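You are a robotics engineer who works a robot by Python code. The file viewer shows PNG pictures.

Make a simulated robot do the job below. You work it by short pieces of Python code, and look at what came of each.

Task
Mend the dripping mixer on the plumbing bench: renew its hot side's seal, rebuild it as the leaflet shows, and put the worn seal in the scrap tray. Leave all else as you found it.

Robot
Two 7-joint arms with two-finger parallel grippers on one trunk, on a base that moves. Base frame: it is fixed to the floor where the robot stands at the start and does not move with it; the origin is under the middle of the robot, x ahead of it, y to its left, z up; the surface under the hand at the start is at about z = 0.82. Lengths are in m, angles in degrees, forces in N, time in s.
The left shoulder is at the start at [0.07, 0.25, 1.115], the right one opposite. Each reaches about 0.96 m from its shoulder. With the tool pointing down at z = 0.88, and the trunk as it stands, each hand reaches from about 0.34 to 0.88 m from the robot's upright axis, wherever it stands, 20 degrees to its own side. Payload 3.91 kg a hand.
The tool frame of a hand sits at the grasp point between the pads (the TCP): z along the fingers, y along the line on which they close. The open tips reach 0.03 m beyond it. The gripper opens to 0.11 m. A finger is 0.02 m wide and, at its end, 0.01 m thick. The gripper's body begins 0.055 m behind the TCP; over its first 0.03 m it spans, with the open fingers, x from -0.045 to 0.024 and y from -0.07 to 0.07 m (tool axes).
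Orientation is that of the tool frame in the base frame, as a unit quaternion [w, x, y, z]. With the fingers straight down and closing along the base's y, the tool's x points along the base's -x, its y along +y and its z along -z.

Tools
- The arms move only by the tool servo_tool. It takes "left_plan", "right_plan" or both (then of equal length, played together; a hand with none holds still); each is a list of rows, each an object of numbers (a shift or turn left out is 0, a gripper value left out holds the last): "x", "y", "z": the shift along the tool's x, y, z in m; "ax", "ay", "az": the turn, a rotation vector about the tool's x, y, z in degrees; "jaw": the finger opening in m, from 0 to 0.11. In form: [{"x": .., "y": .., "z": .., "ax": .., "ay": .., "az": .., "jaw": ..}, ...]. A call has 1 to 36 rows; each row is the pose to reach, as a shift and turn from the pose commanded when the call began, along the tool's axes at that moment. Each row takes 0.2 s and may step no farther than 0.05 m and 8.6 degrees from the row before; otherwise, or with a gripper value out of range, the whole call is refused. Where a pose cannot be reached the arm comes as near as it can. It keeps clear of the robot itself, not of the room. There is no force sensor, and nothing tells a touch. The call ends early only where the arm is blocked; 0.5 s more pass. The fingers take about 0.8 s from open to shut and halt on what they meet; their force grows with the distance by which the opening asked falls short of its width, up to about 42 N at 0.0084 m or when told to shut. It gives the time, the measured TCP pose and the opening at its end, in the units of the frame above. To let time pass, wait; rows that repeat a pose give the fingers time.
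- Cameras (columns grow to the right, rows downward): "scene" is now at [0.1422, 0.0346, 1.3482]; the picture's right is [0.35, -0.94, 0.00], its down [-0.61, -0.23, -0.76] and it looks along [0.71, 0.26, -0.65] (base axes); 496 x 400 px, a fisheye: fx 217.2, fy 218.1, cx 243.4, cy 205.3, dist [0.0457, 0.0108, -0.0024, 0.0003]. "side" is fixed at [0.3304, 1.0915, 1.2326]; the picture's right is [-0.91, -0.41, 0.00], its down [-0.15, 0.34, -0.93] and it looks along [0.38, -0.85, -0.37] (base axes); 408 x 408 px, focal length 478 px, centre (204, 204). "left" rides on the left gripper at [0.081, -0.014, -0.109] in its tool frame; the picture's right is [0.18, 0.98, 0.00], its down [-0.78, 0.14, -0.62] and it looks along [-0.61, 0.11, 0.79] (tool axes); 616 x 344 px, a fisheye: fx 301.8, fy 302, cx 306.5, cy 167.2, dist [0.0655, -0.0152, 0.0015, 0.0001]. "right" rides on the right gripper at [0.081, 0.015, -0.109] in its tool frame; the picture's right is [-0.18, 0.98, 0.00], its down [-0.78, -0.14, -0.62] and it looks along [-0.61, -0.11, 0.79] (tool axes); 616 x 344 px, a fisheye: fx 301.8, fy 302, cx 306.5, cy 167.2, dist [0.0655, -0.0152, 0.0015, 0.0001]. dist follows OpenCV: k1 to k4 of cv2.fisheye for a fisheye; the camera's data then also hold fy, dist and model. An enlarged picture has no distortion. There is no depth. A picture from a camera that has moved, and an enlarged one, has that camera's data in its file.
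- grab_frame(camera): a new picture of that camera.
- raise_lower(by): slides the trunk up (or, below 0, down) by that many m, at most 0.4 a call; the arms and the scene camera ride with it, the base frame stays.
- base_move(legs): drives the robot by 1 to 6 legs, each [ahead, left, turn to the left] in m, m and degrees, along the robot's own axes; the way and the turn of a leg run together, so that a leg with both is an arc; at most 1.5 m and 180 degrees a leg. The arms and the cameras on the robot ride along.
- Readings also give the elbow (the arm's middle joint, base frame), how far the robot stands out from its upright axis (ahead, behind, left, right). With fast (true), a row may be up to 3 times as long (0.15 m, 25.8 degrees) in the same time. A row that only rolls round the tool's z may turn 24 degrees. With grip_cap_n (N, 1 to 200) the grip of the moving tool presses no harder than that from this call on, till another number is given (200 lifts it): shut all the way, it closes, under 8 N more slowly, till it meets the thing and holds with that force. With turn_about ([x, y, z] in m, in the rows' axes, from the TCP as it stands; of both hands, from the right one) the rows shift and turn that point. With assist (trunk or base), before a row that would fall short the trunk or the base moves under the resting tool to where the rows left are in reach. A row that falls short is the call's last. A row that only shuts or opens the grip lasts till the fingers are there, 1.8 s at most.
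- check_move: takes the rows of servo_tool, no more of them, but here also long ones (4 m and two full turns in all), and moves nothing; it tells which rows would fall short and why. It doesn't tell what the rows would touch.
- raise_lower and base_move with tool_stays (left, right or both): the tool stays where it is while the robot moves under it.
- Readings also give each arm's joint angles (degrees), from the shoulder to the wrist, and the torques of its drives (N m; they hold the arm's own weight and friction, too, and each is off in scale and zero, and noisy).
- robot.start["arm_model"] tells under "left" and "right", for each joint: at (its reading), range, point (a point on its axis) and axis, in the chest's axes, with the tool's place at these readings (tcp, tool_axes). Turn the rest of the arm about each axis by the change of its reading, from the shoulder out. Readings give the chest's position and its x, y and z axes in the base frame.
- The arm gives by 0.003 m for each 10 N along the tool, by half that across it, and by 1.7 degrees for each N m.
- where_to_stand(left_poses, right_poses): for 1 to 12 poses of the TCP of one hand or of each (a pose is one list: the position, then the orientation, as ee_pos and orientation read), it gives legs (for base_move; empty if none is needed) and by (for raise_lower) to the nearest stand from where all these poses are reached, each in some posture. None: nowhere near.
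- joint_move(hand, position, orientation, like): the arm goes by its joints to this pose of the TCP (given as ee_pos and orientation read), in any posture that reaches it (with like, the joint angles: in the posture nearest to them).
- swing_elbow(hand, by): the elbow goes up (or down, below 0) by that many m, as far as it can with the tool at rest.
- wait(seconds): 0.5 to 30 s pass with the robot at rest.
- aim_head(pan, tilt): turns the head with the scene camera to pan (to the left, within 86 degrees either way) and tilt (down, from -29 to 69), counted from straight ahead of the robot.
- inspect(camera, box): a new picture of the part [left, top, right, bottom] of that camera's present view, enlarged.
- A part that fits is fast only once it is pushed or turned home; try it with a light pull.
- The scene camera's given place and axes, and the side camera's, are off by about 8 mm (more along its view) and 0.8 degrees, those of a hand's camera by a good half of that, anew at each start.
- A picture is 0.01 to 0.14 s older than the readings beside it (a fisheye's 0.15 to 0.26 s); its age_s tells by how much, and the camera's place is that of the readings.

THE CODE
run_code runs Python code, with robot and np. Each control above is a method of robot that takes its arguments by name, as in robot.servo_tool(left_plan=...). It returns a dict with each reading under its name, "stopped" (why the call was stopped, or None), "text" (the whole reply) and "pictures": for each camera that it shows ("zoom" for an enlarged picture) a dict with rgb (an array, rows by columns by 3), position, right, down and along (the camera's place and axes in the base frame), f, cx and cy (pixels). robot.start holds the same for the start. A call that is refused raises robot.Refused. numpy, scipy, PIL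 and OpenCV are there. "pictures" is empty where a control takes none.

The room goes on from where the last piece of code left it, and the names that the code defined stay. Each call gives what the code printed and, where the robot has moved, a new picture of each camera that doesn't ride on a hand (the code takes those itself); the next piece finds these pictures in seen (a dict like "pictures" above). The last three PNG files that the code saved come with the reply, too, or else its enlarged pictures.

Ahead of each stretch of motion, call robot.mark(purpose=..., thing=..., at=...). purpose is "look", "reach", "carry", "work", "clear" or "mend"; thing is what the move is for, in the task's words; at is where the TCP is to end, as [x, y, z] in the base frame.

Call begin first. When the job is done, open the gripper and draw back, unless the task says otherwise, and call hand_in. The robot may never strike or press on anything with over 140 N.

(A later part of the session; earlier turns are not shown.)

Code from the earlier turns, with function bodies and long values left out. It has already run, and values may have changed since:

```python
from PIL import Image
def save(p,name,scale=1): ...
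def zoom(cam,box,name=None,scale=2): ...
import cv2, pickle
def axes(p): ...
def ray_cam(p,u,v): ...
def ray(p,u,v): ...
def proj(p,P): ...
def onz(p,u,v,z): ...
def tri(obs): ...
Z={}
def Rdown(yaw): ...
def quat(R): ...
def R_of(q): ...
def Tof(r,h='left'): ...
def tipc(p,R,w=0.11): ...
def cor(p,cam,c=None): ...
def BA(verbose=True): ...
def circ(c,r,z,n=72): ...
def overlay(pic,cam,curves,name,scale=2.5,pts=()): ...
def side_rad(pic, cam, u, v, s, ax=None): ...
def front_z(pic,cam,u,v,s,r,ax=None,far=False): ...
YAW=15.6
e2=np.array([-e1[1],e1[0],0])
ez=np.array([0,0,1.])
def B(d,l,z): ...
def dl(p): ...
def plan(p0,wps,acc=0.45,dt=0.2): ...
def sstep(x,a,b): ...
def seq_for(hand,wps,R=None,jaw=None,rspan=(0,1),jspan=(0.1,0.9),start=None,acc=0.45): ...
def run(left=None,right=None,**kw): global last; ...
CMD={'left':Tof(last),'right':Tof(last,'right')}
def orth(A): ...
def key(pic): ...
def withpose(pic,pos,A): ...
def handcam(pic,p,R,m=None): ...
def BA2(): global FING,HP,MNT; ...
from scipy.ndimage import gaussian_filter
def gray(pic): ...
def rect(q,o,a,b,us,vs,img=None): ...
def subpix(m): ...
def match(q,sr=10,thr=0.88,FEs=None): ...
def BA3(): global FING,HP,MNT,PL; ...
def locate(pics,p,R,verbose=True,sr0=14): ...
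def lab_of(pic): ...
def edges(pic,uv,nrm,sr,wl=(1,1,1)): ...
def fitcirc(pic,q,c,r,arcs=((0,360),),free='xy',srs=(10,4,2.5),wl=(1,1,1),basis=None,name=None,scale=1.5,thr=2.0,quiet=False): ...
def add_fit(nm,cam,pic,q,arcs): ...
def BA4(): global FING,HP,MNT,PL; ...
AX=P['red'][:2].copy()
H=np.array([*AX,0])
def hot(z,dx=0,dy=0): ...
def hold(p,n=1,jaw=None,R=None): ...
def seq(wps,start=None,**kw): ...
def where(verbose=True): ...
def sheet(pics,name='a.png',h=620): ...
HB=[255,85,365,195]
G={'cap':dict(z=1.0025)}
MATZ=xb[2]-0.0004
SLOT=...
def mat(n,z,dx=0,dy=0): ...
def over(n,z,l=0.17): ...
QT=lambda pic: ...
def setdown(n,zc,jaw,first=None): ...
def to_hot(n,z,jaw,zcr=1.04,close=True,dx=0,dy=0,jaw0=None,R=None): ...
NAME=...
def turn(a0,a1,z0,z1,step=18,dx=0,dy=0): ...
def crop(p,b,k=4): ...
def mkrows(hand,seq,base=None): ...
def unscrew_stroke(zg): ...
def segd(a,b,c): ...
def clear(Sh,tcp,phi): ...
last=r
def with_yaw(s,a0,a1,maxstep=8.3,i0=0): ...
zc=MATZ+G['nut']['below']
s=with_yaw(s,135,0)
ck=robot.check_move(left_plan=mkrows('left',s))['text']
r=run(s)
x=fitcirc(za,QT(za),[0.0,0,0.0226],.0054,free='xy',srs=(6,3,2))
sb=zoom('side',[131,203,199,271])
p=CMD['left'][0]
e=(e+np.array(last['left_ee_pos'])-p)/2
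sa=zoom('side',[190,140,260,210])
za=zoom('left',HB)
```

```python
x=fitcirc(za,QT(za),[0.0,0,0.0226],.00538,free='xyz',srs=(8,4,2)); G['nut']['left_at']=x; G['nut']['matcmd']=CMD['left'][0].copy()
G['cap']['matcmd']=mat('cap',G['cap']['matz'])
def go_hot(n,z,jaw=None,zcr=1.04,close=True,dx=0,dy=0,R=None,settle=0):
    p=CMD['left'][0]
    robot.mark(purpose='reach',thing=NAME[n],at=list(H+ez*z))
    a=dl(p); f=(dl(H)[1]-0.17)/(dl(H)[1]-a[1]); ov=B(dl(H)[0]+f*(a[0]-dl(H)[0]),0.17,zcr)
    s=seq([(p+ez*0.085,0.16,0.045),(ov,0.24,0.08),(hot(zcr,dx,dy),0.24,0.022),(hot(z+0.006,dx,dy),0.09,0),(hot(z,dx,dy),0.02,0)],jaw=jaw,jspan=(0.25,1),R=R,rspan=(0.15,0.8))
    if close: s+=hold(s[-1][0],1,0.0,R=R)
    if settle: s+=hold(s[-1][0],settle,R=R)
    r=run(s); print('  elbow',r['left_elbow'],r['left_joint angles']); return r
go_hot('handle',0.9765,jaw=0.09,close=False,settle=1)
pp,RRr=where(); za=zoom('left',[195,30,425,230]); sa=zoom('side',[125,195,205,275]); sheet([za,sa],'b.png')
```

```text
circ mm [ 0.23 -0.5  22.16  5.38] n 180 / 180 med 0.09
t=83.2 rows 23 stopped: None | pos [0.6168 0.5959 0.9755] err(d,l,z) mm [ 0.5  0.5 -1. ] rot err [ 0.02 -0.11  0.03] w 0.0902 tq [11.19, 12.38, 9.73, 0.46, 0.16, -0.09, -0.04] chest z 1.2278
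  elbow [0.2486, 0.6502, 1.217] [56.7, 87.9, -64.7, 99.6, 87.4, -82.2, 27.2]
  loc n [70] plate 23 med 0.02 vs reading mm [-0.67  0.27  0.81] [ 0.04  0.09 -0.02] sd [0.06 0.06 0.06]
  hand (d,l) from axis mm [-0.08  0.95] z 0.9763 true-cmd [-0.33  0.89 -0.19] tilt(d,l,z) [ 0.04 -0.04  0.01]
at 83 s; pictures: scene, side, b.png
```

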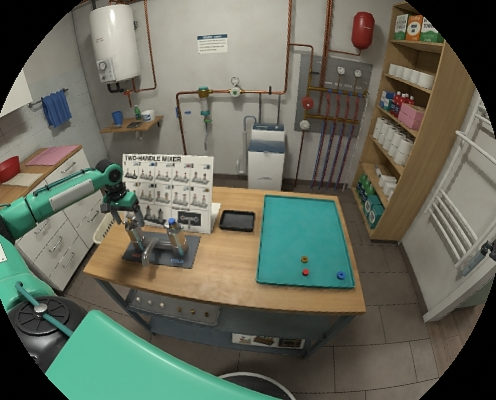

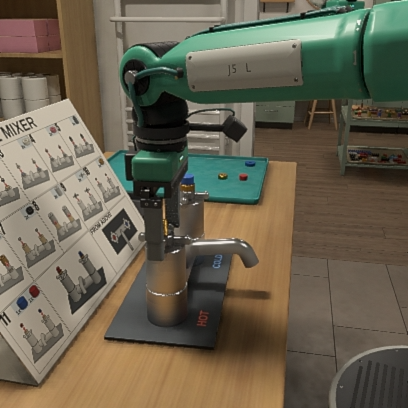

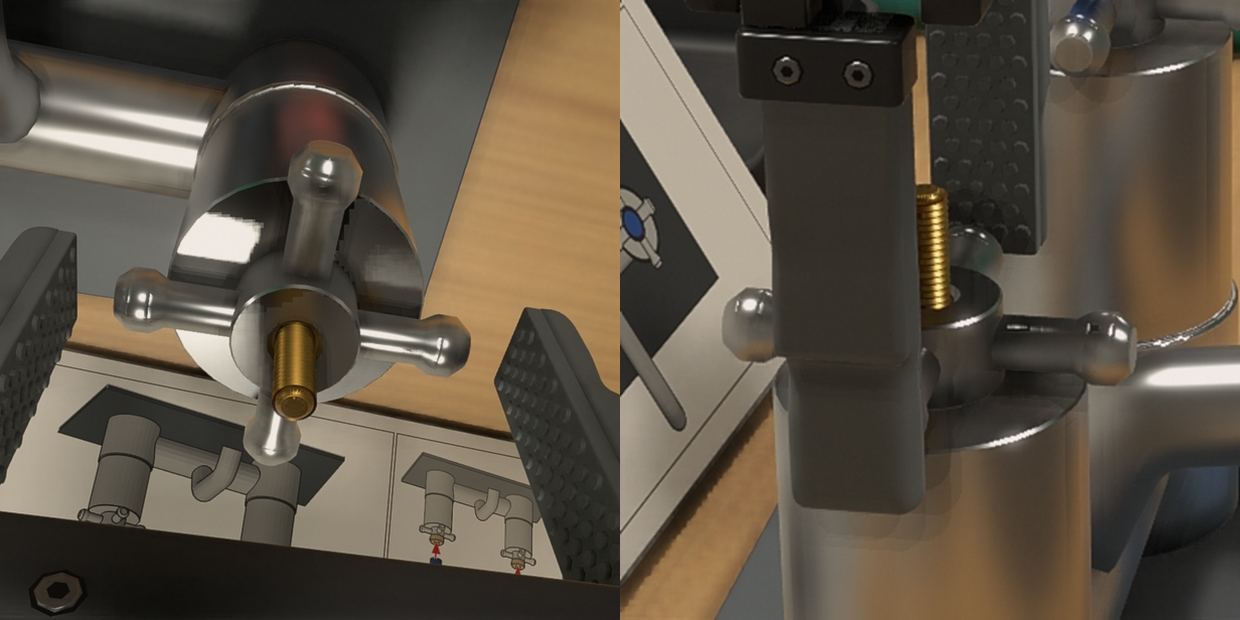

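```python
DY=-0.0007
robot.mark(purpose='reach',thing='cross handle',at=list(H+ez*0.976))
run(hold(hot(0.9762,0,DY),1,0.0))
G['handle']['pose']=where(); G['handle']['pic0']=za=zoom('left',[225,55,395,225])
robot.mark(purpose='work',thing='cross handle',at=list(H+ez*0.984))
run(seq([(hot(0.984,0,DY),0.018,0)]))
zb=zoom('left',[225,55,395,225]); sa=zoom('side',[125,195,205,275]); sheet([za,zb,sa],'b.png',500)
```

```text
t=84.1 rows 1 stopped: None | pos [0.6154 0.5937 0.9755] err(d,l,z) mm [-1.4 -0.5 -0.7] rot err [ 0.1   0.13 -0.09] w 0.0713 tq [10.7, 12.08, 9.89, -0.08, 0.22, 0.14, -0.14] chest z 1.2278
  loc n [69] plate 22 med 0.02 vs reading mm [0.83 0.86 0.82] [-0.07 -0.02  0.09] sd [0.06 0.07 0.07]
  hand (d,l) from axis mm [-0.42 -0.62] z 0.9763 true-cmd [-0.43 -0.04  0.12] tilt(d,l,z) [0.05 0.1  0.  ]
t=85.0 rows 3 stopped: None | pos [0.6156 0.5953 0.9839] err(d,l,z) mm [-0.8  1.  -0.1] rot err [ 0.1   0.13 -0.09] w 0.0713 tq [11.88, 11.89, 10.59, 0.89, 0.69, 0.19, -0.11] chest z 1.2279
at 85 s; pictures: scene, side, b.png
```

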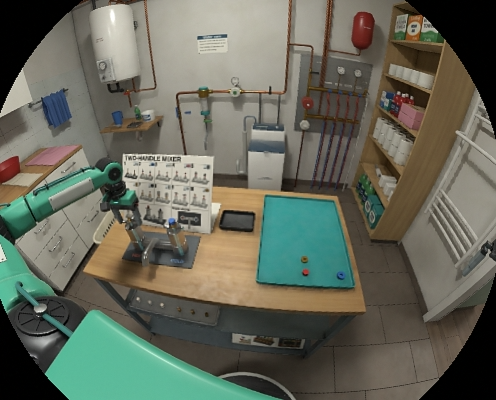

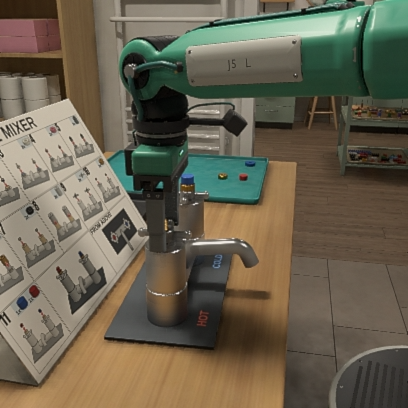

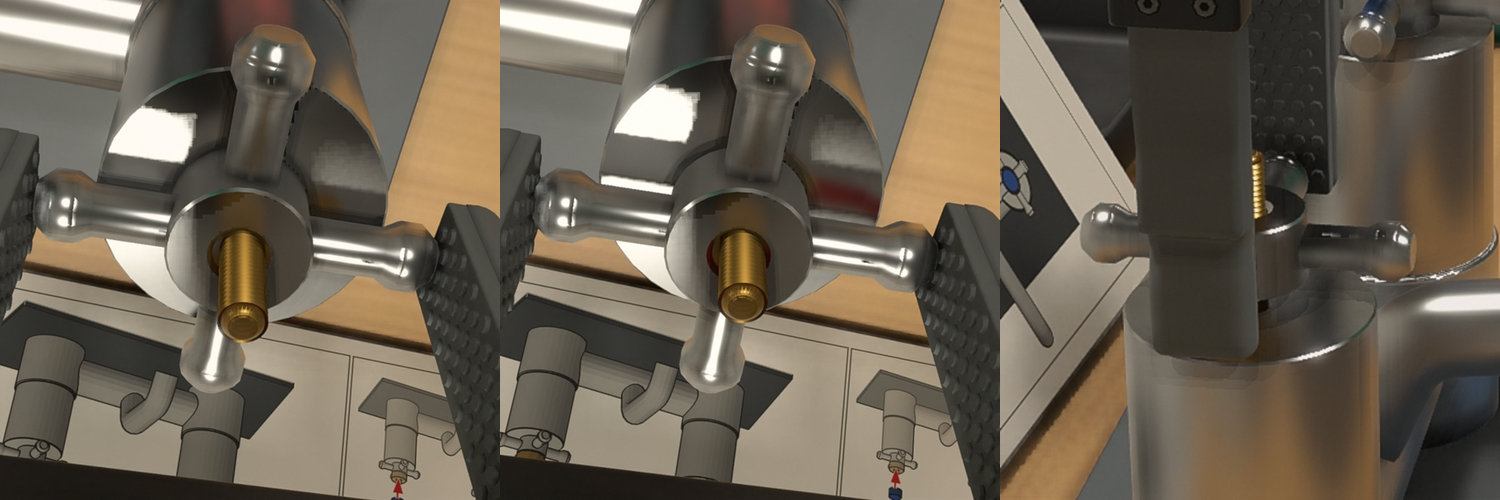

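```python
MZ=0.8260
G['handle']['below']=0.9763-0.9433
def carry_to_mat(n,zclear,zcr,jaw,dy=0,vlift=0.055):
    zc=MZ+G[n]['below']-0.0002
    robot.mark(purpose='carry',thing=NAME[n],at=list(B(*SLOT[n],zc)))
    s=seq([(hot(zclear,0,dy),vlift,0),(hot(zcr,0,dy),0.12,0.018),(over(n,zcr),0.24,0.08),(mat(n,zc+0.075),0.24,0.045),(mat(n,zc+0.012),0.1,0),(mat(n,zc),0.018,0)])
    ck=robot.check_move(left_plan=mkrows('left',s))['text']; assert 'every row' in ck,ck
    r=run(s); print('  elbow',r['left_elbow'],r['left_joint angles'])
    G[n]['pic1']=zoom('left',G[n].get('box',HB)); G[n]['matcmd']=CMD['left'][0].copy()
    robot.mark(purpose='clear',thing=NAME[n],at=list(B(*SLOT[n],zc+0.04)))
    run(hold(CMD['left'][0],1,jaw)); G[n]['pic2']=zoom('left',G[n].get('box',HB)); G[n]['jaw']=jaw
G['handle']['box']=[225,55,395,225]
carry_to_mat('handle',1.018,1.045,0.09,dy=-0.0003)
sb=zoom('side',[131,203,199,271]); Z['shroud_side']=sb
sheet([G['handle']['pic1'],G['handle']['pic2'],sb],'b.png',500)
```

```text
t=90.8 rows 25 stopped: None | pos [0.8376 0.0099 0.8582] err(d,l,z) mm [-0.6 -0.7 -0.6] rot err [ 0.11  0.02 -0.09] w 0.0713 tq [27.7, -0.63, 7.65, 3.72, 0.42, -0.06, -0.04] chest z 1.2291
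  elbow [0.5909, 0.2888, 1.0821] [67.9, 8.1, -78.3, 60.8, 66.9, -86.3, 66.8]
t=92.0 rows 1 stopped: None | pos [0.8382 0.0101 0.859 ] err(d,l,z) mm [ 0.  -0.7  0.2] rot err [ 0.21  0.14 -0.09] w 0.0903 tq [27.96, -0.53, 8.12, 3.4, 0.33, 0.07, -0.12] chest z 1.229
at 92 s; pictures: scene, side, b.png
```

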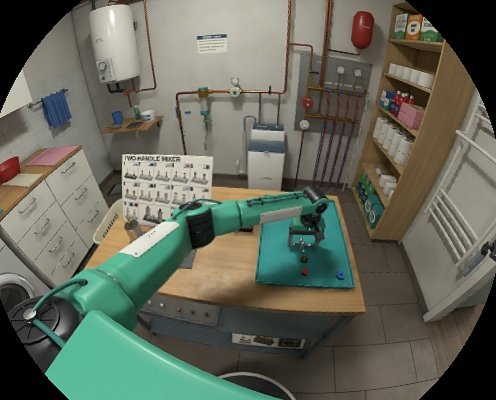

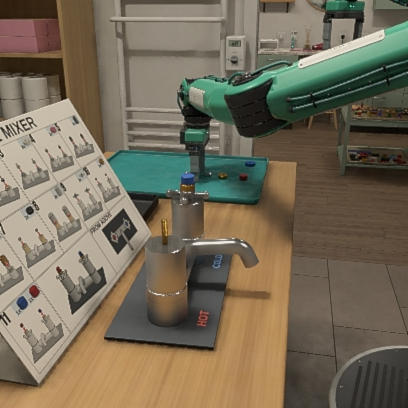

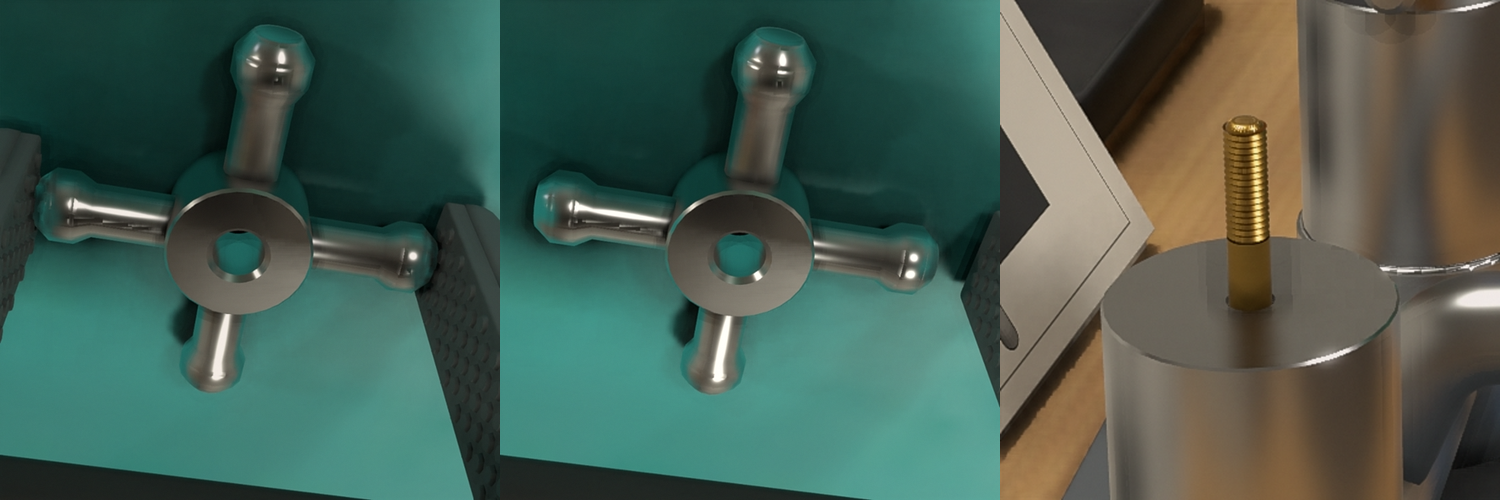

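```python
G['shroud']=dict(z=0.945,box=[225,55,395,225])
go_hot('shroud',0.945,jaw=0.076)
def after_grip(n):
    G[n]['pose']=where(); G[n]['pic0']=zoom('left',G[n].get('box',HB))
def pull(n,dz=0.006):
    z=G[n]['z']+dz; robot.mark(purpose='work',thing=NAME[n],at=list(H+ez*z))
    run(seq([(hot(z),0.016,0)])); return last['left_ee_pos'][2]-z
after_grip('shroud'); print(pull('shroud'))
sa=zoom('side',[120,215,215,310]); sheet([G['shroud']['pic0'],sa],'b.png',560)
```

```text
t=98.9 rows 25 stopped: None | pos [0.6167 0.5953 0.9462] err(d,l,z) mm [ 0.2 -0.   1.2] rot err [ 0.    0.   -0.09] w 0.0543 tq [11.38, 12.63, 9.41, 0.54, 0.24, -0.07, -0.15] chest z 1.2286
  elbow [0.254, 0.648, 1.2117] [53.9, 87.0, -65.9, 98.7, 86.4, -78.3, 27.2]
  loc n [50] plate 22 med 0.03 vs reading mm [-0.74  0.51 -0.71] [-0.03  0.03  0.02] sd [0.05 0.06 0.09]
  hand (d,l) from axis mm [-0.34  0.65] z 0.9455 true-cmd [-0.5   0.54  0.49] tilt(d,l,z) [-0.03  0.03 -0.07]
t=99.8 rows 3 stopped: None | pos [0.6171 0.5945 0.9499] err(d,l,z) mm [ 0.4 -0.9 -1.1] rot err [-0.13  0.1  -0.09] w 0.0543 tq [11.62, 13.67, 9.97, 0.25, 0.36, -0.07, -0.15] chest z 1.2286
-0.0010999999999999899
at 100 s; pictures: scene, side, b.png
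```

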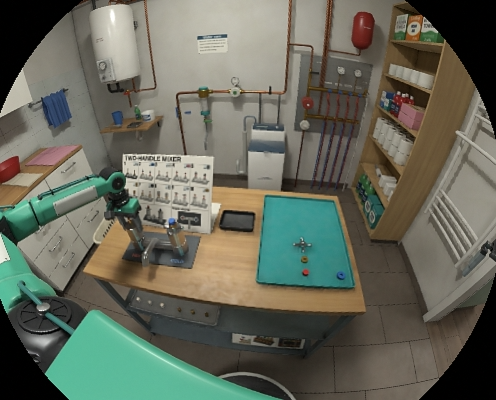

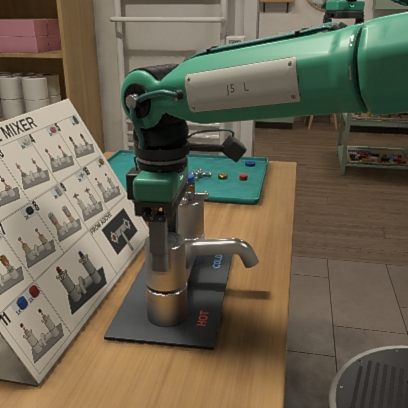

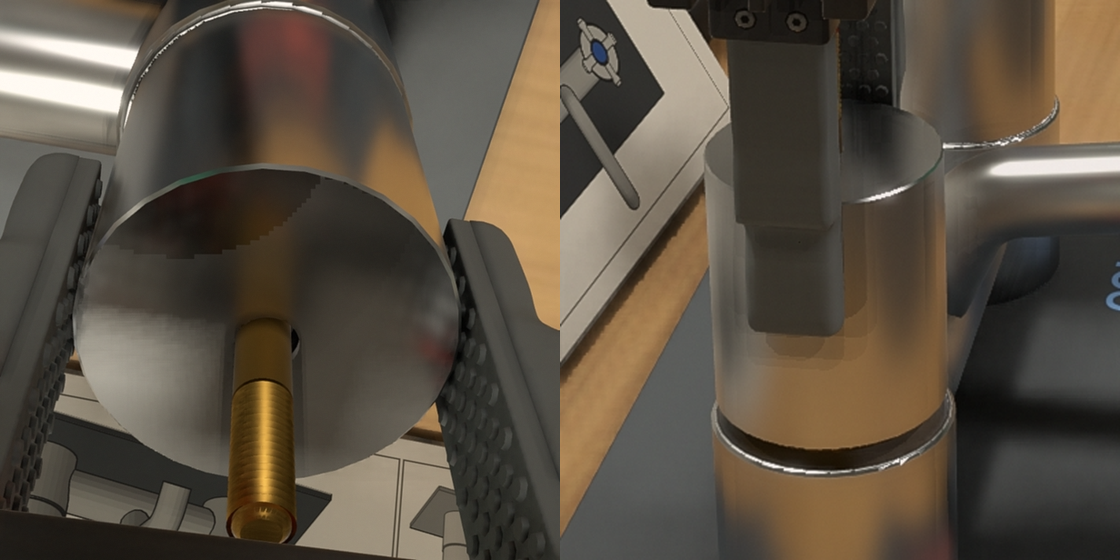

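```python
G['shroud']['below']=0.9455-0.8801
carry_to_mat('shroud',1.052,1.078,0.076,dy=-0.0004,vlift=0.07)
sb=zoom('side',[131,215,199,283]); Z['ring_side']=sb; sc_=zoom('side',[131,250,199,318]); Z['bon_side']=sc_
sheet([G['shroud']['pic1'],G['shroud']['pic2']],'a.png',400); save(sb,'b.png',2.5); save(sc_,'c.png',2.5)
```

```text
t=106.5 rows 29 stopped: None | pos [0.9094 0.0316 0.8904] err(d,l,z) mm [-0.6  0.9 -0.8] rot err [ 0.    0.   -0.09] w 0.0541 tq [30.09, -0.43, 5.78, 3.53, 0.31, -0.07, -0.05] chest z 1.2294
  elbow [0.605, 0.2427, 1.1143] [72.5, 1.8, -74.2, 41.0, 67.3, -86.2, 53.0]
t=107.4 rows 1 stopped: None | pos [0.9079 0.0312 0.8902] err(d,l,z) mm [-2.2  0.9 -1. ] rot err [ 0.    0.   -0.09] w 0.0763 tq [30.14, -1.28, 5.86, 2.93, 0.25, -0.02, -0.11] chest z 1.2294
at 107 s; pictures: scene, side, a.png, b.png, c.png
```

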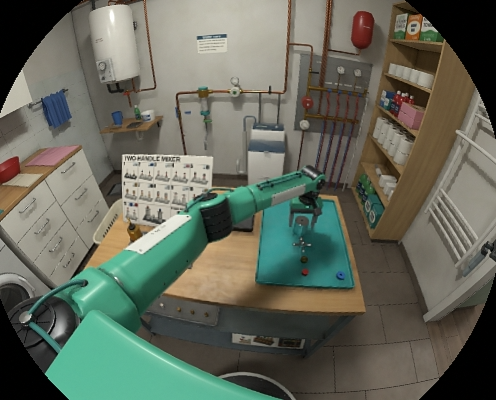

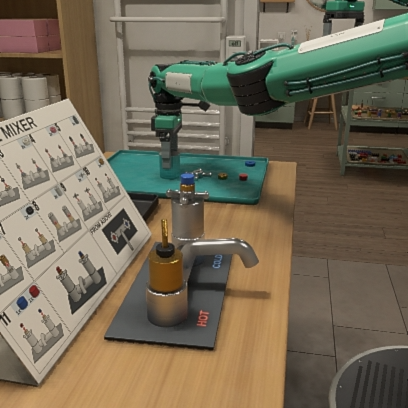

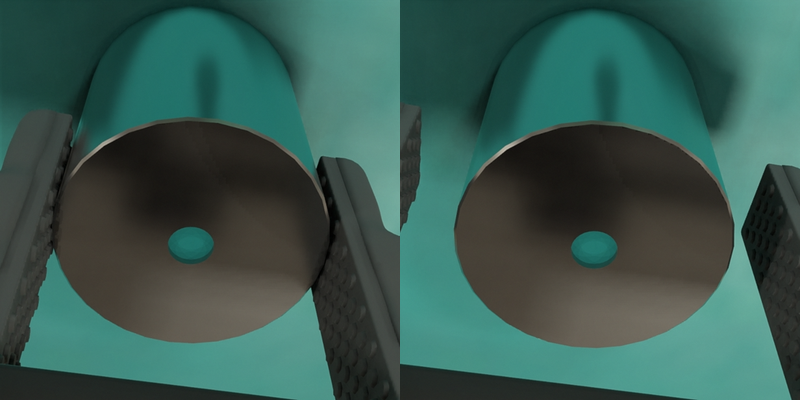

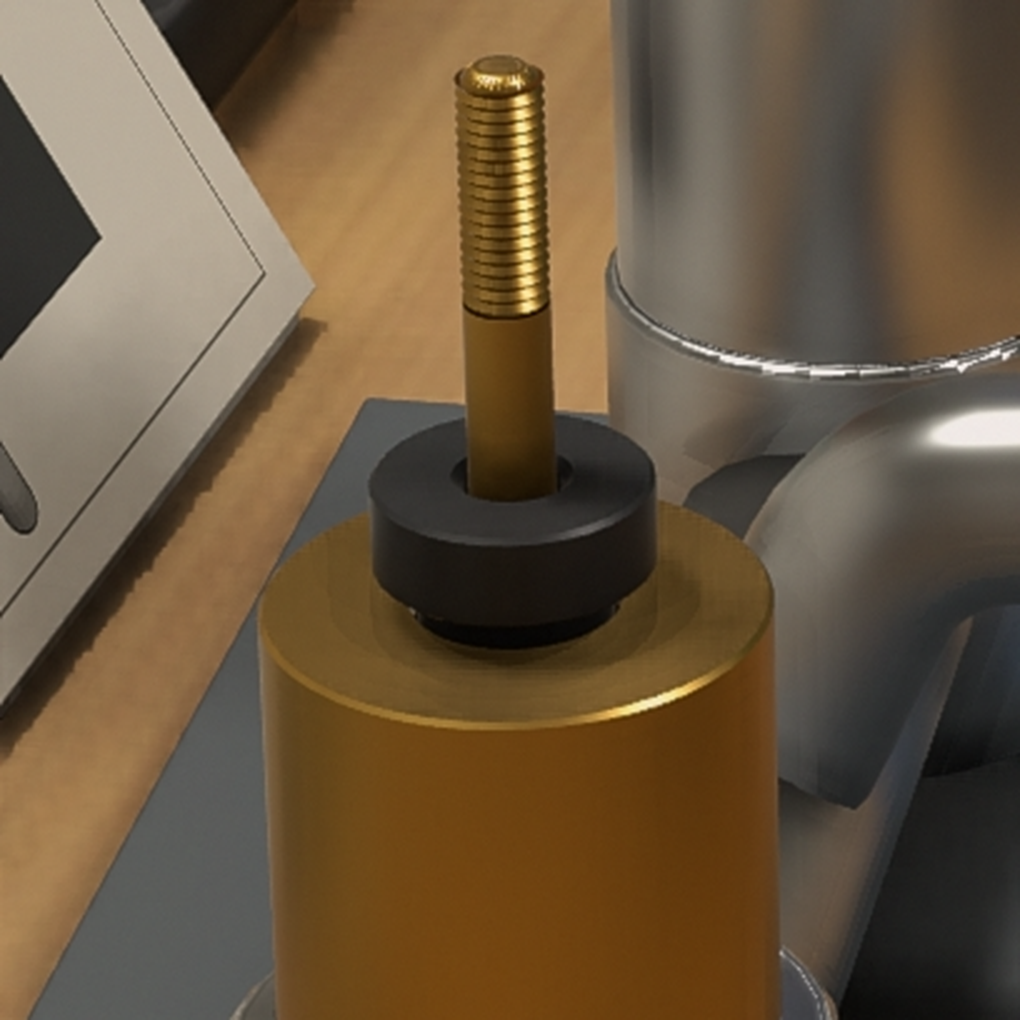

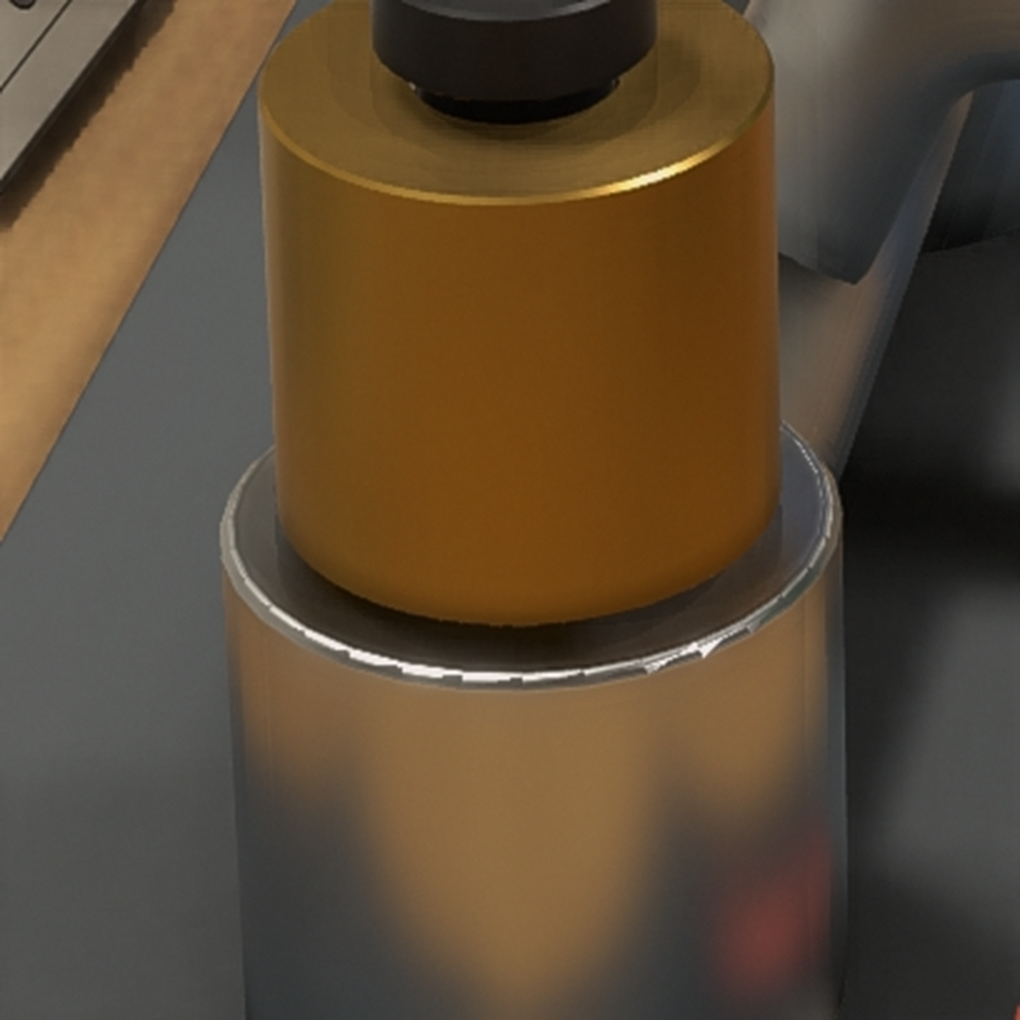

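```python
a,b=Z['ring_side'],Z['bon_side']
print('ring r',side_rad(a,'side',370,520,2.5),side_rad(a,'side',657,510,2.5),'top',side_rad(a,'side',512,474,2.5),front_z(a,'side',513,540,2.5,.0125),'bot',front_z(a,'side',515,626,2.5,.0128))
print('bonnet r',side_rad(a,'side',258,640,2.5),side_rad(a,'side',775,620,2.5),'top',front_z(a,'side',520,722,2.5,.023),'bot',front_z(b,'side',525,627,2.5,.0234),'hole',front_z(a,'side',515,649,2.5,.0098))
print('body top',front_z(b,'side',530,674,2.5,.0278))
qs=cor(a,'side'); print(fitcirc(a,qs,[*AX,0.9395],.0128,free='zr',srs=(8,4,2)),fitcirc(a,qs,[*AX,0.927],.0232,arcs=((60,180),),free='zr',srs=(8,4,2)))
Image.new('RGB',(8,8)).save('a.png')
```

```text
ring r (-0.013, 0.9348) (0.0129, 0.9346) top (-0.0001, 0.9387) 0.9385 bot 0.9301
bonnet r (-0.0236, 0.9235) (0.0233, 0.9231) top 0.926 bot 0.8822 hole 0.9261
body top 0.8801
  circ mm [616.47 595.27 938.17  13.  ] n 162 / 180 med 0.22
  circ mm [616.47 595.27 927.19  25.02] n 60 / 60 med 0.47
[0.6165 0.5953 0.9382 0.013 ] [0.6165 0.5953 0.9272 0.025 ]
at 107 s; pictures: a.png
```

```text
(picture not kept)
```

```python
G['ring']=dict(z=0.9614)
go_hot('ring',0.9614,jaw=0.044,dy=-0.0003)
after_grip('ring')
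def pull(n,dz=0.006,dy=-0.0003):
    z=G[n]['z']+dz; robot.mark(purpose='work',thing=NAME[n],at=list(H+ez*z))
    run(seq([(hot(z,0,dy),0.016,0)])); return last['left_ee_pos'][2]-z
print(pull('ring'))
sa=zoom('side',[125,205,205,285]); sheet([G['ring']['pic0'],sa],'b.png',560)
```

```text
t=113.3 rows 24 stopped: None | pos [0.6153 0.5965 0.9602] err(d,l,z) mm [-0.8  1.8 -1.2] rot err [0.2  0.26 0.27] w 0.0247 tq [10.48, 12.73, 9.64, 0.22, 0.06, -0.08, -0.13] chest z 1.2257
  elbow [0.2507, 0.6492, 1.215] [55.7, 87.6, -65.5, 99.3, 86.9, -80.7, 27.5]
  loc n [55] plate 22 med 0.03 vs reading mm [ 0.38 -0.91  0.39] [ 0.04 -0.05 -0.05] sd [0.06 0.07 0.1 ]
  hand (d,l) from axis mm [-0.67  0.52] z 0.9606 true-cmd [-0.87  0.61 -0.81] tilt(d,l,z) [0.28 0.13 0.22]
t=114.2 rows 3 stopped: None | pos [0.6148 0.5966 0.9658] err(d,l,z) mm [-1.2  2.  -1.6] rot err [-0.02  0.11 -0.2 ] w 0.0248 tq [11.27, 14.9, 9.94, -0.78, -0.28, -0.38, -0.12] chest z 1.2257
-0.0016000000000000458
at 114 s; pictures: scene, side, b.png
```

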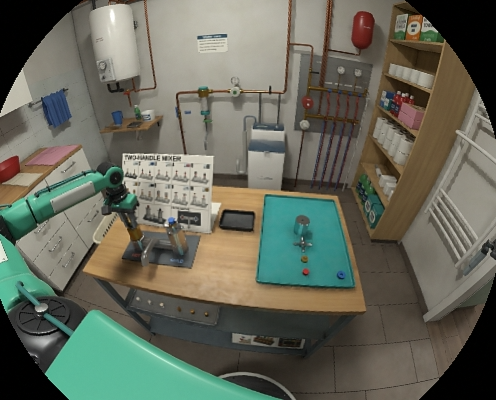

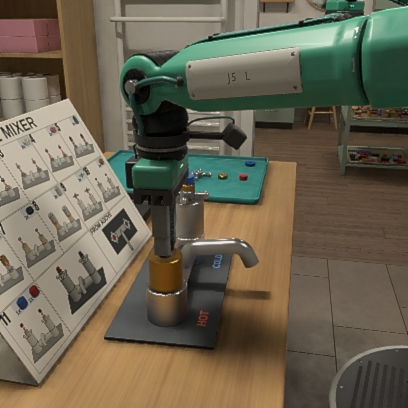

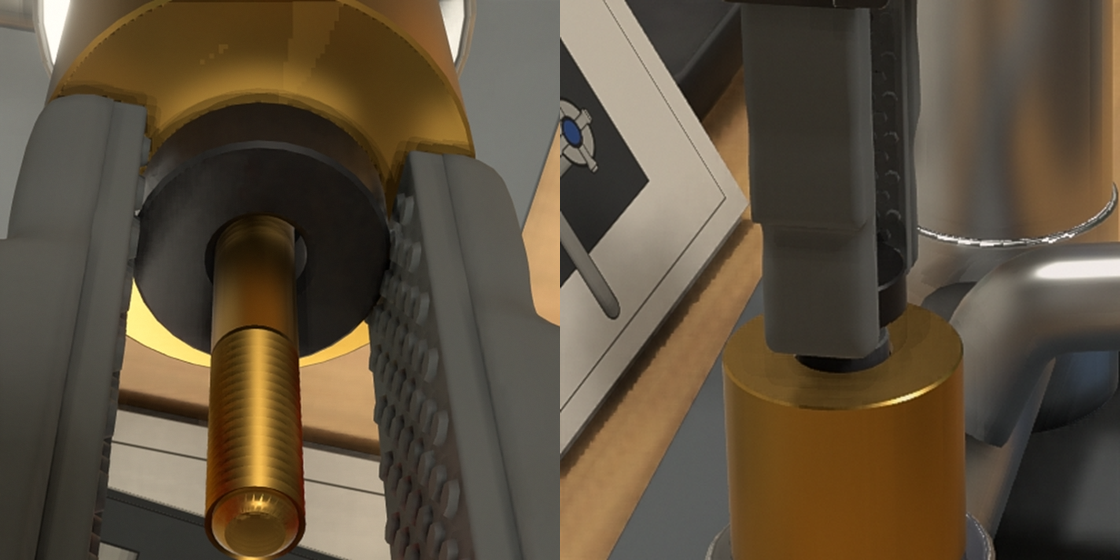

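```python
G['ring']['below']=0.9606-0.9301+0.0004
carry_to_mat('ring',1.016,1.043,0.044,dy=-0.0006)
sb=zoom('side',[131,225,199,293]); Z['bon_side2']=sb
sheet([G['ring']['pic1'],G['ring']['pic2'],sb],'b.png',500)
```

```text
t=119.3 rows 24 stopped: None | pos [0.6936 0.076  0.8553] err(d,l,z) mm [-1.5  1.7 -1.4] rot err [ 0.2   0.26 -0.2 ] w 0.0249 tq [23.05, 1.87, 8.34, 4.1, 0.15, 0.03, -0.07] chest z 1.2281
  elbow [0.5362, 0.4111, 1.0502] [60.2, 26.8, -78.4, 98.0, 63.5, -91.1, 83.6]
t=119.9 rows 1 stopped: None | pos [0.6949 0.0754 0.856 ] err(d,l,z) mm [-0.4  0.8 -0.7] rot err [ 0.2   0.26 -0.2 ] w 0.0434 tq [23.39, 1.08, 8.63, 3.68, 0.26, 0.01, -0.1] chest z 1.228
at 120 s; pictures: scene, side, b.png
```

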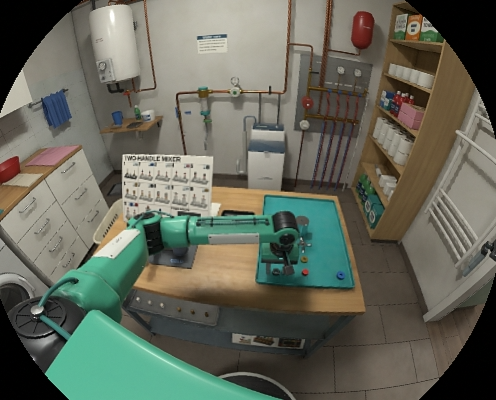

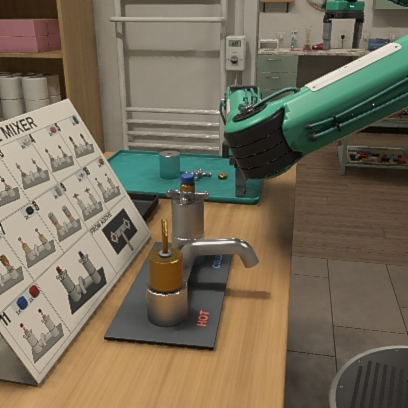

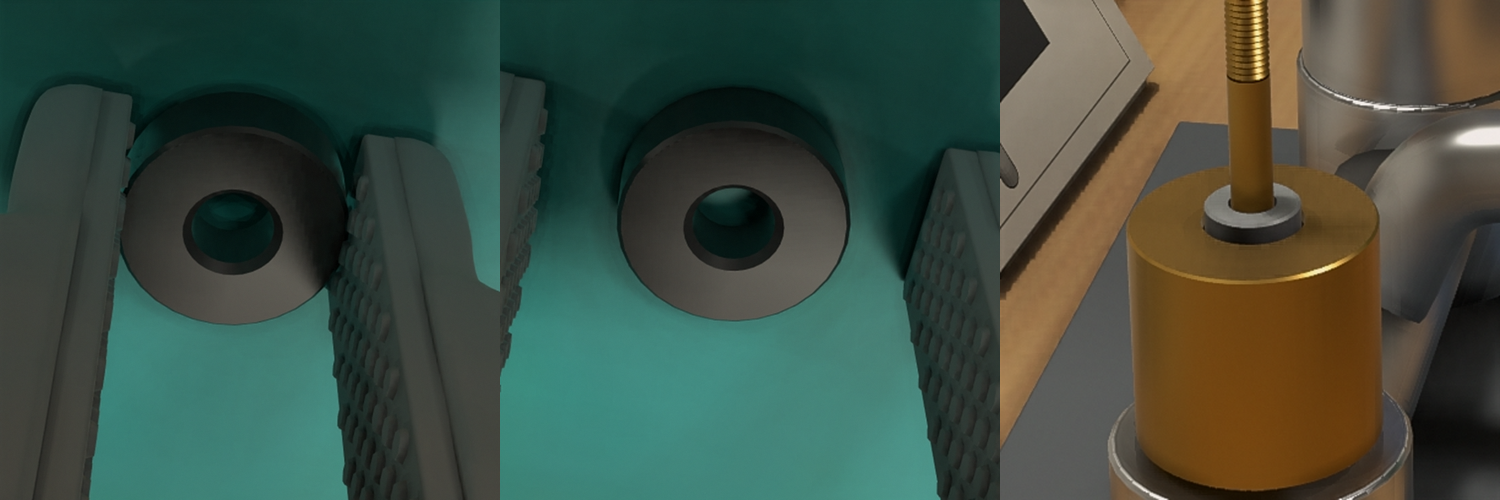

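```python
G['bonnet']=dict(z=0.935,box=[235,65,385,215])
go_hot('bonnet',0.935,jaw=0.068,dy=-0.0006)
after_grip('bonnet'); print(pull('bonnet',0.005,dy=-0.0006))
sa=zoom('side',[120,225,210,315]); sheet([G['bonnet']['pic0'],sa],'b.png',560)
```

```text
t=125.7 rows 23 stopped: None | pos [0.6155 0.5954 0.9347] err(d,l,z) mm [-0.9  1.  -0.3] rot err [ 0.23  0.03 -0.2 ] w 0.0468 tq [10.76, 15.68, 9.42, -0.13, -0.11, -0.05, -0.12] chest z 1.2278
  elbow [0.2576, 0.6484, 1.2096] [52.2, 86.7, -65.7, 98.4, 85.8, -76.9, 27.1]
  loc n [45] plate 22 med 0.03 vs reading mm [ 0.3  -0.24 -0.05] [-0.11 -0.    0.01] sd [0.05 0.06 0.1 ]
  hand (d,l) from axis mm [-0.67  0.06] z 0.9347 true-cmd [-0.82  0.46 -0.35] tilt(d,l,z) [ 0.12 -0.   -0.18]
t=126.4 rows 2 stopped: None | pos [0.6155 0.5954 0.9347] err(d,l,z) mm [-0.9  1.  -5.3] rot err [ 0.23  0.03 -0.2 ] w 0.0468 tq [14.71, 18.5, 13.65, -0.3, -0.3, -0.59, -0.06] chest z 1.2289
-0.005300000000000082
at 126 s; pictures: scene, side, b.png
```

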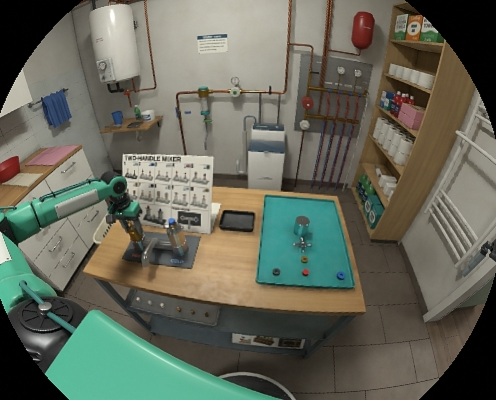

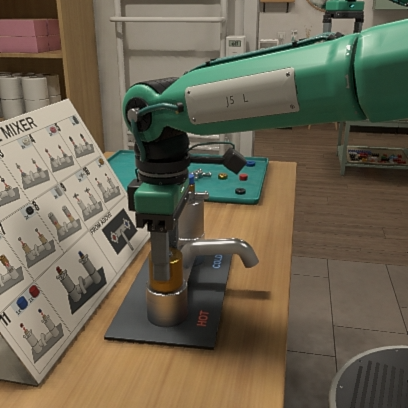

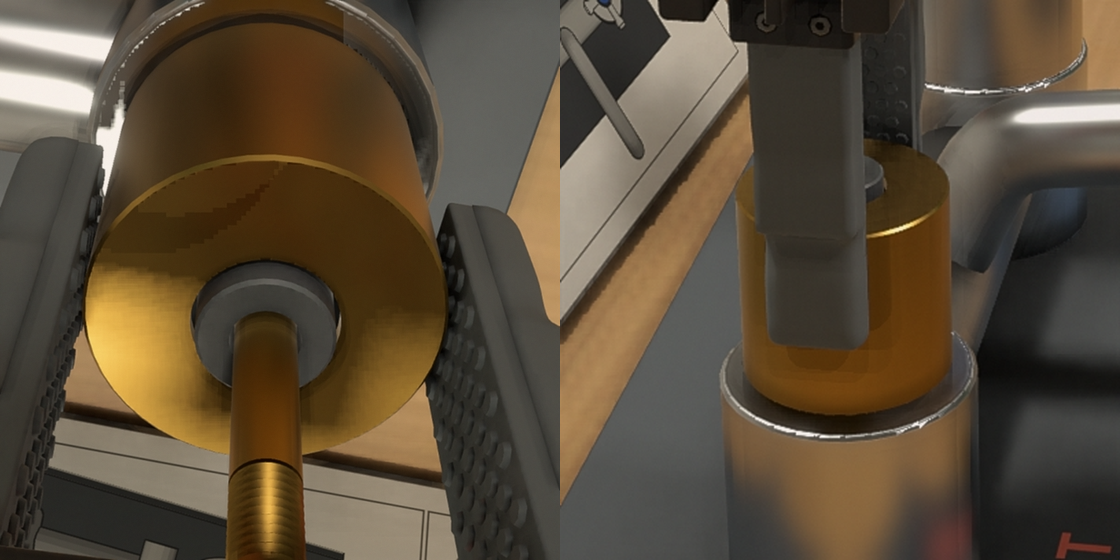

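```python
def turn(a0,a1,z0,z1,step=18,dx=0,dy=0,inh=None):
    """inh: (d,l) of the hand from the axis at a0; the hand then circles the axis"""
    n=int(np.ceil(abs(a1-a0)/step))+1
    w=np.ones(n); w[0]=w[-1]=0.5; f=np.cumsum(w)/w.sum(); out=[]
    for k in f:
        o=np.zeros(2)
        if inh is not None:
            t=np.radians((a1-a0)*k); o=np.array([[np.cos(t),-np.sin(t)],[np.sin(t),np.cos(t)]])@np.array(inh)
        out.append((hot(z0+(z1-z0)*k,dx+o[0],dy+o[1]),Rdown(YAW+a0+(a1-a0)*k),None))
    return out
s=hold(hot(0.9365,0,-0.0004))+turn(0,135,0.9365,0.9375,dx=0.0005,dy=-0.0004,inh=(-0.00065,0))
ck=robot.check_move(left_plan=mkrows('left',s))['text']; assert 'every row' in ck,ck
robot.mark(purpose='work',thing='brass bonnet',at=list(H+ez*0.9375))
r=run(s); print(r['left_joint angles'])
sb=zoom('side',[131,225,199,293]); sheet([Z['bon_side2'],sb],'b.png',620)
```

```text
t=128.8 rows 10 stopped: None | pos [0.6169 0.5954 0.937 ] err(d,l,z) mm [-0.5  0.9 -0.5] rot err [ 0.05 -0.25 -0.03] w 0.0461 tq [10.5, 19.1, 9.31, -0.43, -0.34, -0.98, -0.05] chest z 1.2284
[48.1, 86.5, -61.1, 98.4, 85.7, -77.3, 162.2]
at 129 s; pictures: scene, side, b.png
```

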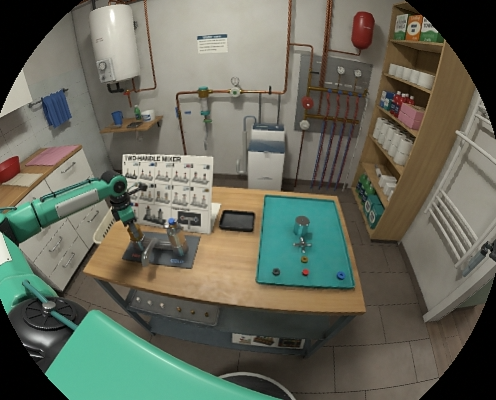

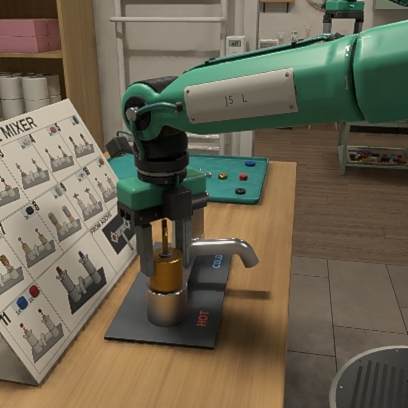

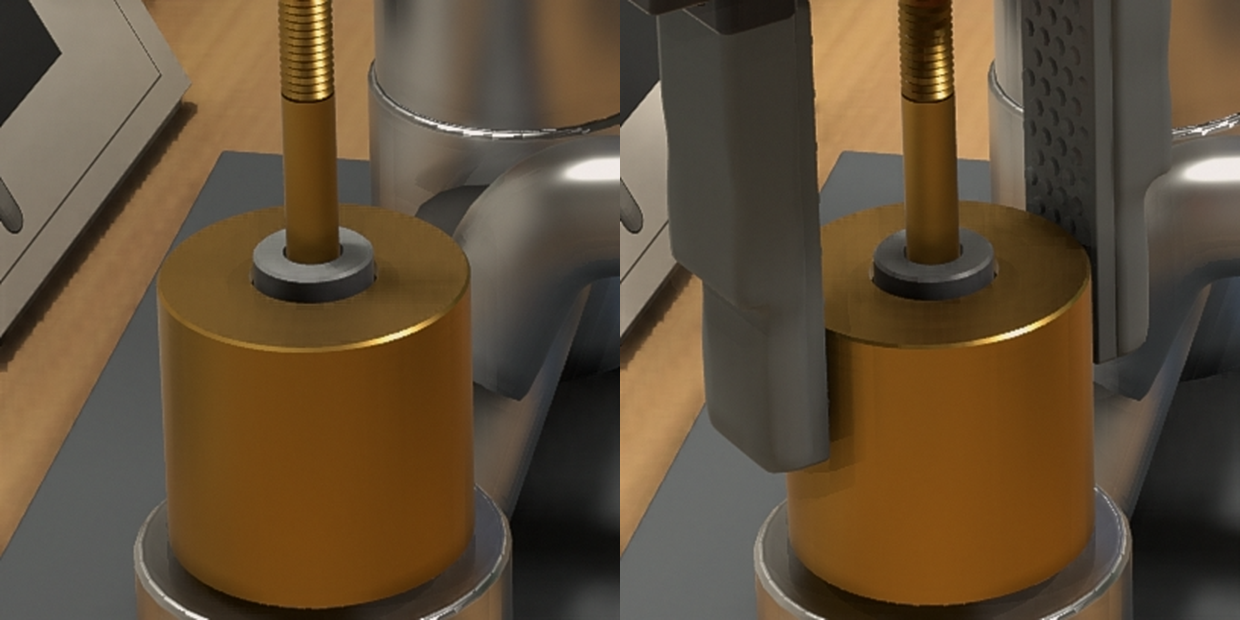

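```python
BB=[131,225,199,293]
def rise(ref,pic,box,zref,sr=40):
    """vertical shift of a patch (zoom px box) between two side close-ups, in mm"""
    x0,y0,x1,y1=box; a=np.gradient(gaussian_filter(gray(ref),1),axis=0); b=np.gradient(gaussian_filter(gray(pic),1),axis=0)
    ys=max(0,y0-sr); m=cv2.matchTemplate(np.abs(b[ys:y1+sr,x0-4:x1+4]),np.abs(a[y0:y1,x0:x1]),cv2.TM_CCOEFF_NORMED)
    pr=m[:,4]; j=int(pr.argmax()); j=min(max(j,1),len(pr)-2); dv=ys+j+0.5*(pr[j-1]-pr[j+1])/(pr[j-1]-2*pr[j]+pr[j+1])-y0
    q=cor(ref,'side'); k=(proj(q,H+ez*(zref+.001)+e2*.015)-proj(q,H+ez*zref+e2*.015))[0,1]
    return round(float(dv/k),2),round(float(pr[j]),2)
RIM=(165,212,260,240)
print(rise(Z['bon_side2'],sb,RIM,0.926))
def stroke_off(n,zg,jaw,pitch,**kw):
    robot.mark(purpose='work',thing=NAME[n],at=list(H+ez*(zg+0.004)))
    s=hold(hot(zg+0.001),1,jaw,R=Rdown(YAW+135))+turn(135,-185,zg,zg,step=23)+hold(hot(zg),1,0.0,R=Rdown(YAW-185))+hold(hot(zg+0.0024),R=Rdown(YAW-185))+turn(-185,135,zg+0.0024,zg+0.0026+pitch*320/360,step=21)
    ck=robot.check_move(left_plan=mkrows('left',s))['text']; assert 'every row' in ck,ck
    r=run(s,**kw); print(r['left_joint angles'],r['left_elbow'])
stroke_off('bonnet',0.9355,0.062,0.0015,grip_cap_n=32)
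sb2=zoom('side',BB); print(rise(Z['bon_side2'],sb2,RIM,0.926)); sheet([zoom('left',[235,65,385,215]),sb2],'b.png',500)
```

```text
(0.49, 0.94)
t=137.0 rows 35 stopped: None | pos [0.6154 0.5952 0.9363] err(d,l,z) mm [-1.   0.2 -3.1] rot err [-0.03 -0.11 -0.4 ] w 0.0462 tq [12.06, 22.62, 11.43, -0.75, -0.44, -0.62, -0.07] chest z 1.2325
[36.7, 86.1, -49.4, 98.3, 85.0, -77.8, 161.8] [0.2549, 0.6465, 1.2059]
(1.83, 0.92)
at 137 s; pictures: scene, side, b.png
```

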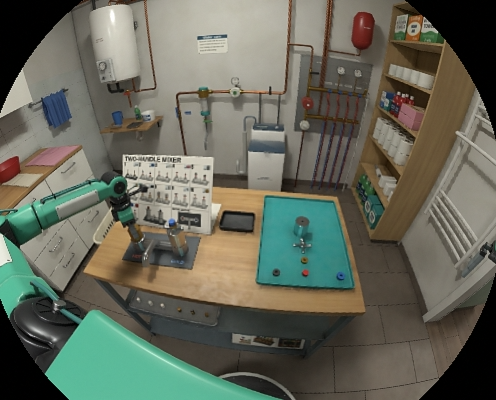

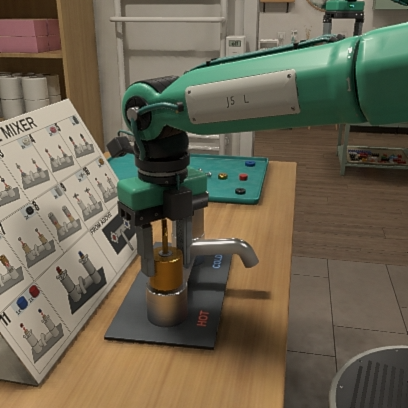

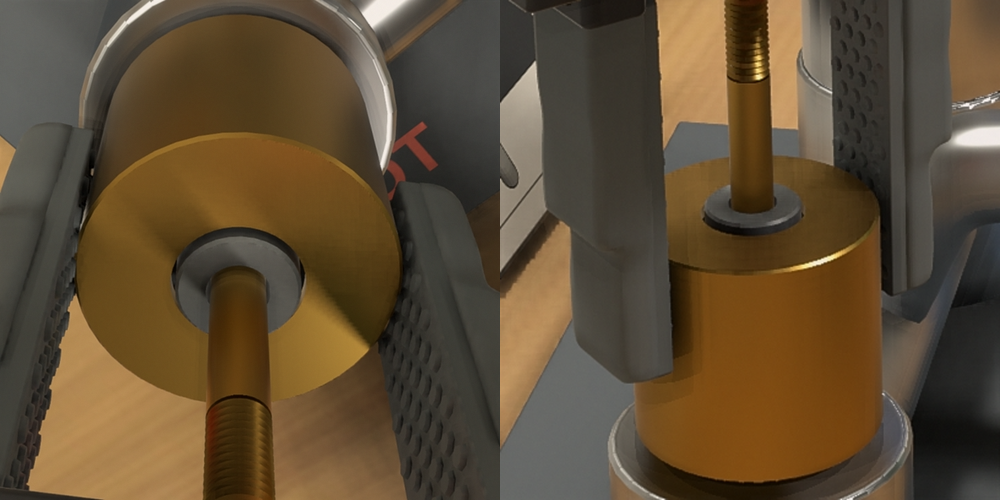

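```python
h=1.83; BST=1
for i in range(4):
    stroke_off('bonnet',0.935+h/1000,0.062,0.0015); BST+=1
    sb2=zoom('side',BB); h2,c_=rise(Z['bon_side2'],sb2,RIM,0.926,sr=60); print('rise',h2,c_)
    d_=h2-h; h=h2
    if abs(d_-1.33)>0.5: break
sheet([zoom('left',[235,65,385,215]),zoom('side',[125,225,205,305])],'b.png',500); print(BST,h)
```

```text
t=145.3 rows 35 stopped: None | pos [0.6157 0.5952 0.9382] err(d,l,z) mm [-0.8  0.1 -2.6] rot err [ 0.03  0.11 -0.15] w 0.0463 tq [11.34, 22.74, 10.74, 0.44, 0.25, -0.99, -0.13] chest z 1.2347
[30.2, 85.7, -42.3, 98.4, 84.3, -78.5, 162.0] [0.2542, 0.6478, 1.2043]
rise 3.19 0.91
t=153.6 rows 35 stopped: None | pos [0.6158 0.5966 0.938 ] err(d,l,z) mm [-0.3  1.5 -4.1] rot err [-0.11  0.03 -0.15] w 0.0465 tq [13.13, 24.55, 12.31, -0.11, -0.31, -0.27, -0.07] chest z 1.2371
[24.6, 84.9, -36.3, 98.1, 83.7, -79.1, 161.5] [0.252, 0.6487, 1.2034]
rise 4.55 0.95
t=161.8 rows 35 stopped: None | pos [0.6154 0.5956 0.939 ] err(d,l,z) mm [-0.9  0.6 -4.5] rot err [0.14 0.08 0.11] w 0.0463 tq [13.54, 23.52, 12.74, 0.42, 0.02, 0.11, -0.08] chest z 1.2384
[27.0, 85.3, -39.0, 98.3, 83.8, -78.8, 162.2] [0.2527, 0.6481, 1.202]
rise 5.91 0.89
t=170.0 rows 35 stopped: None | pos [0.6146 0.5966 0.9428] err(d,l,z) mm [-1.4  1.8 -2. ] rot err [-0.11  0.03  0.22] w 0.0458 tq [11.66, 20.94, 10.4, 1.23, 0.33, 0.09, -0.08] chest z 1.2364
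[25.0, 85.2, -36.1, 98.2, 84.0, -79.6, 162.1] [0.25, 0.6488, 1.2032]
rise 8.5 0.9
5 8.5
at 170 s; pictures: scene, side, b.png
```

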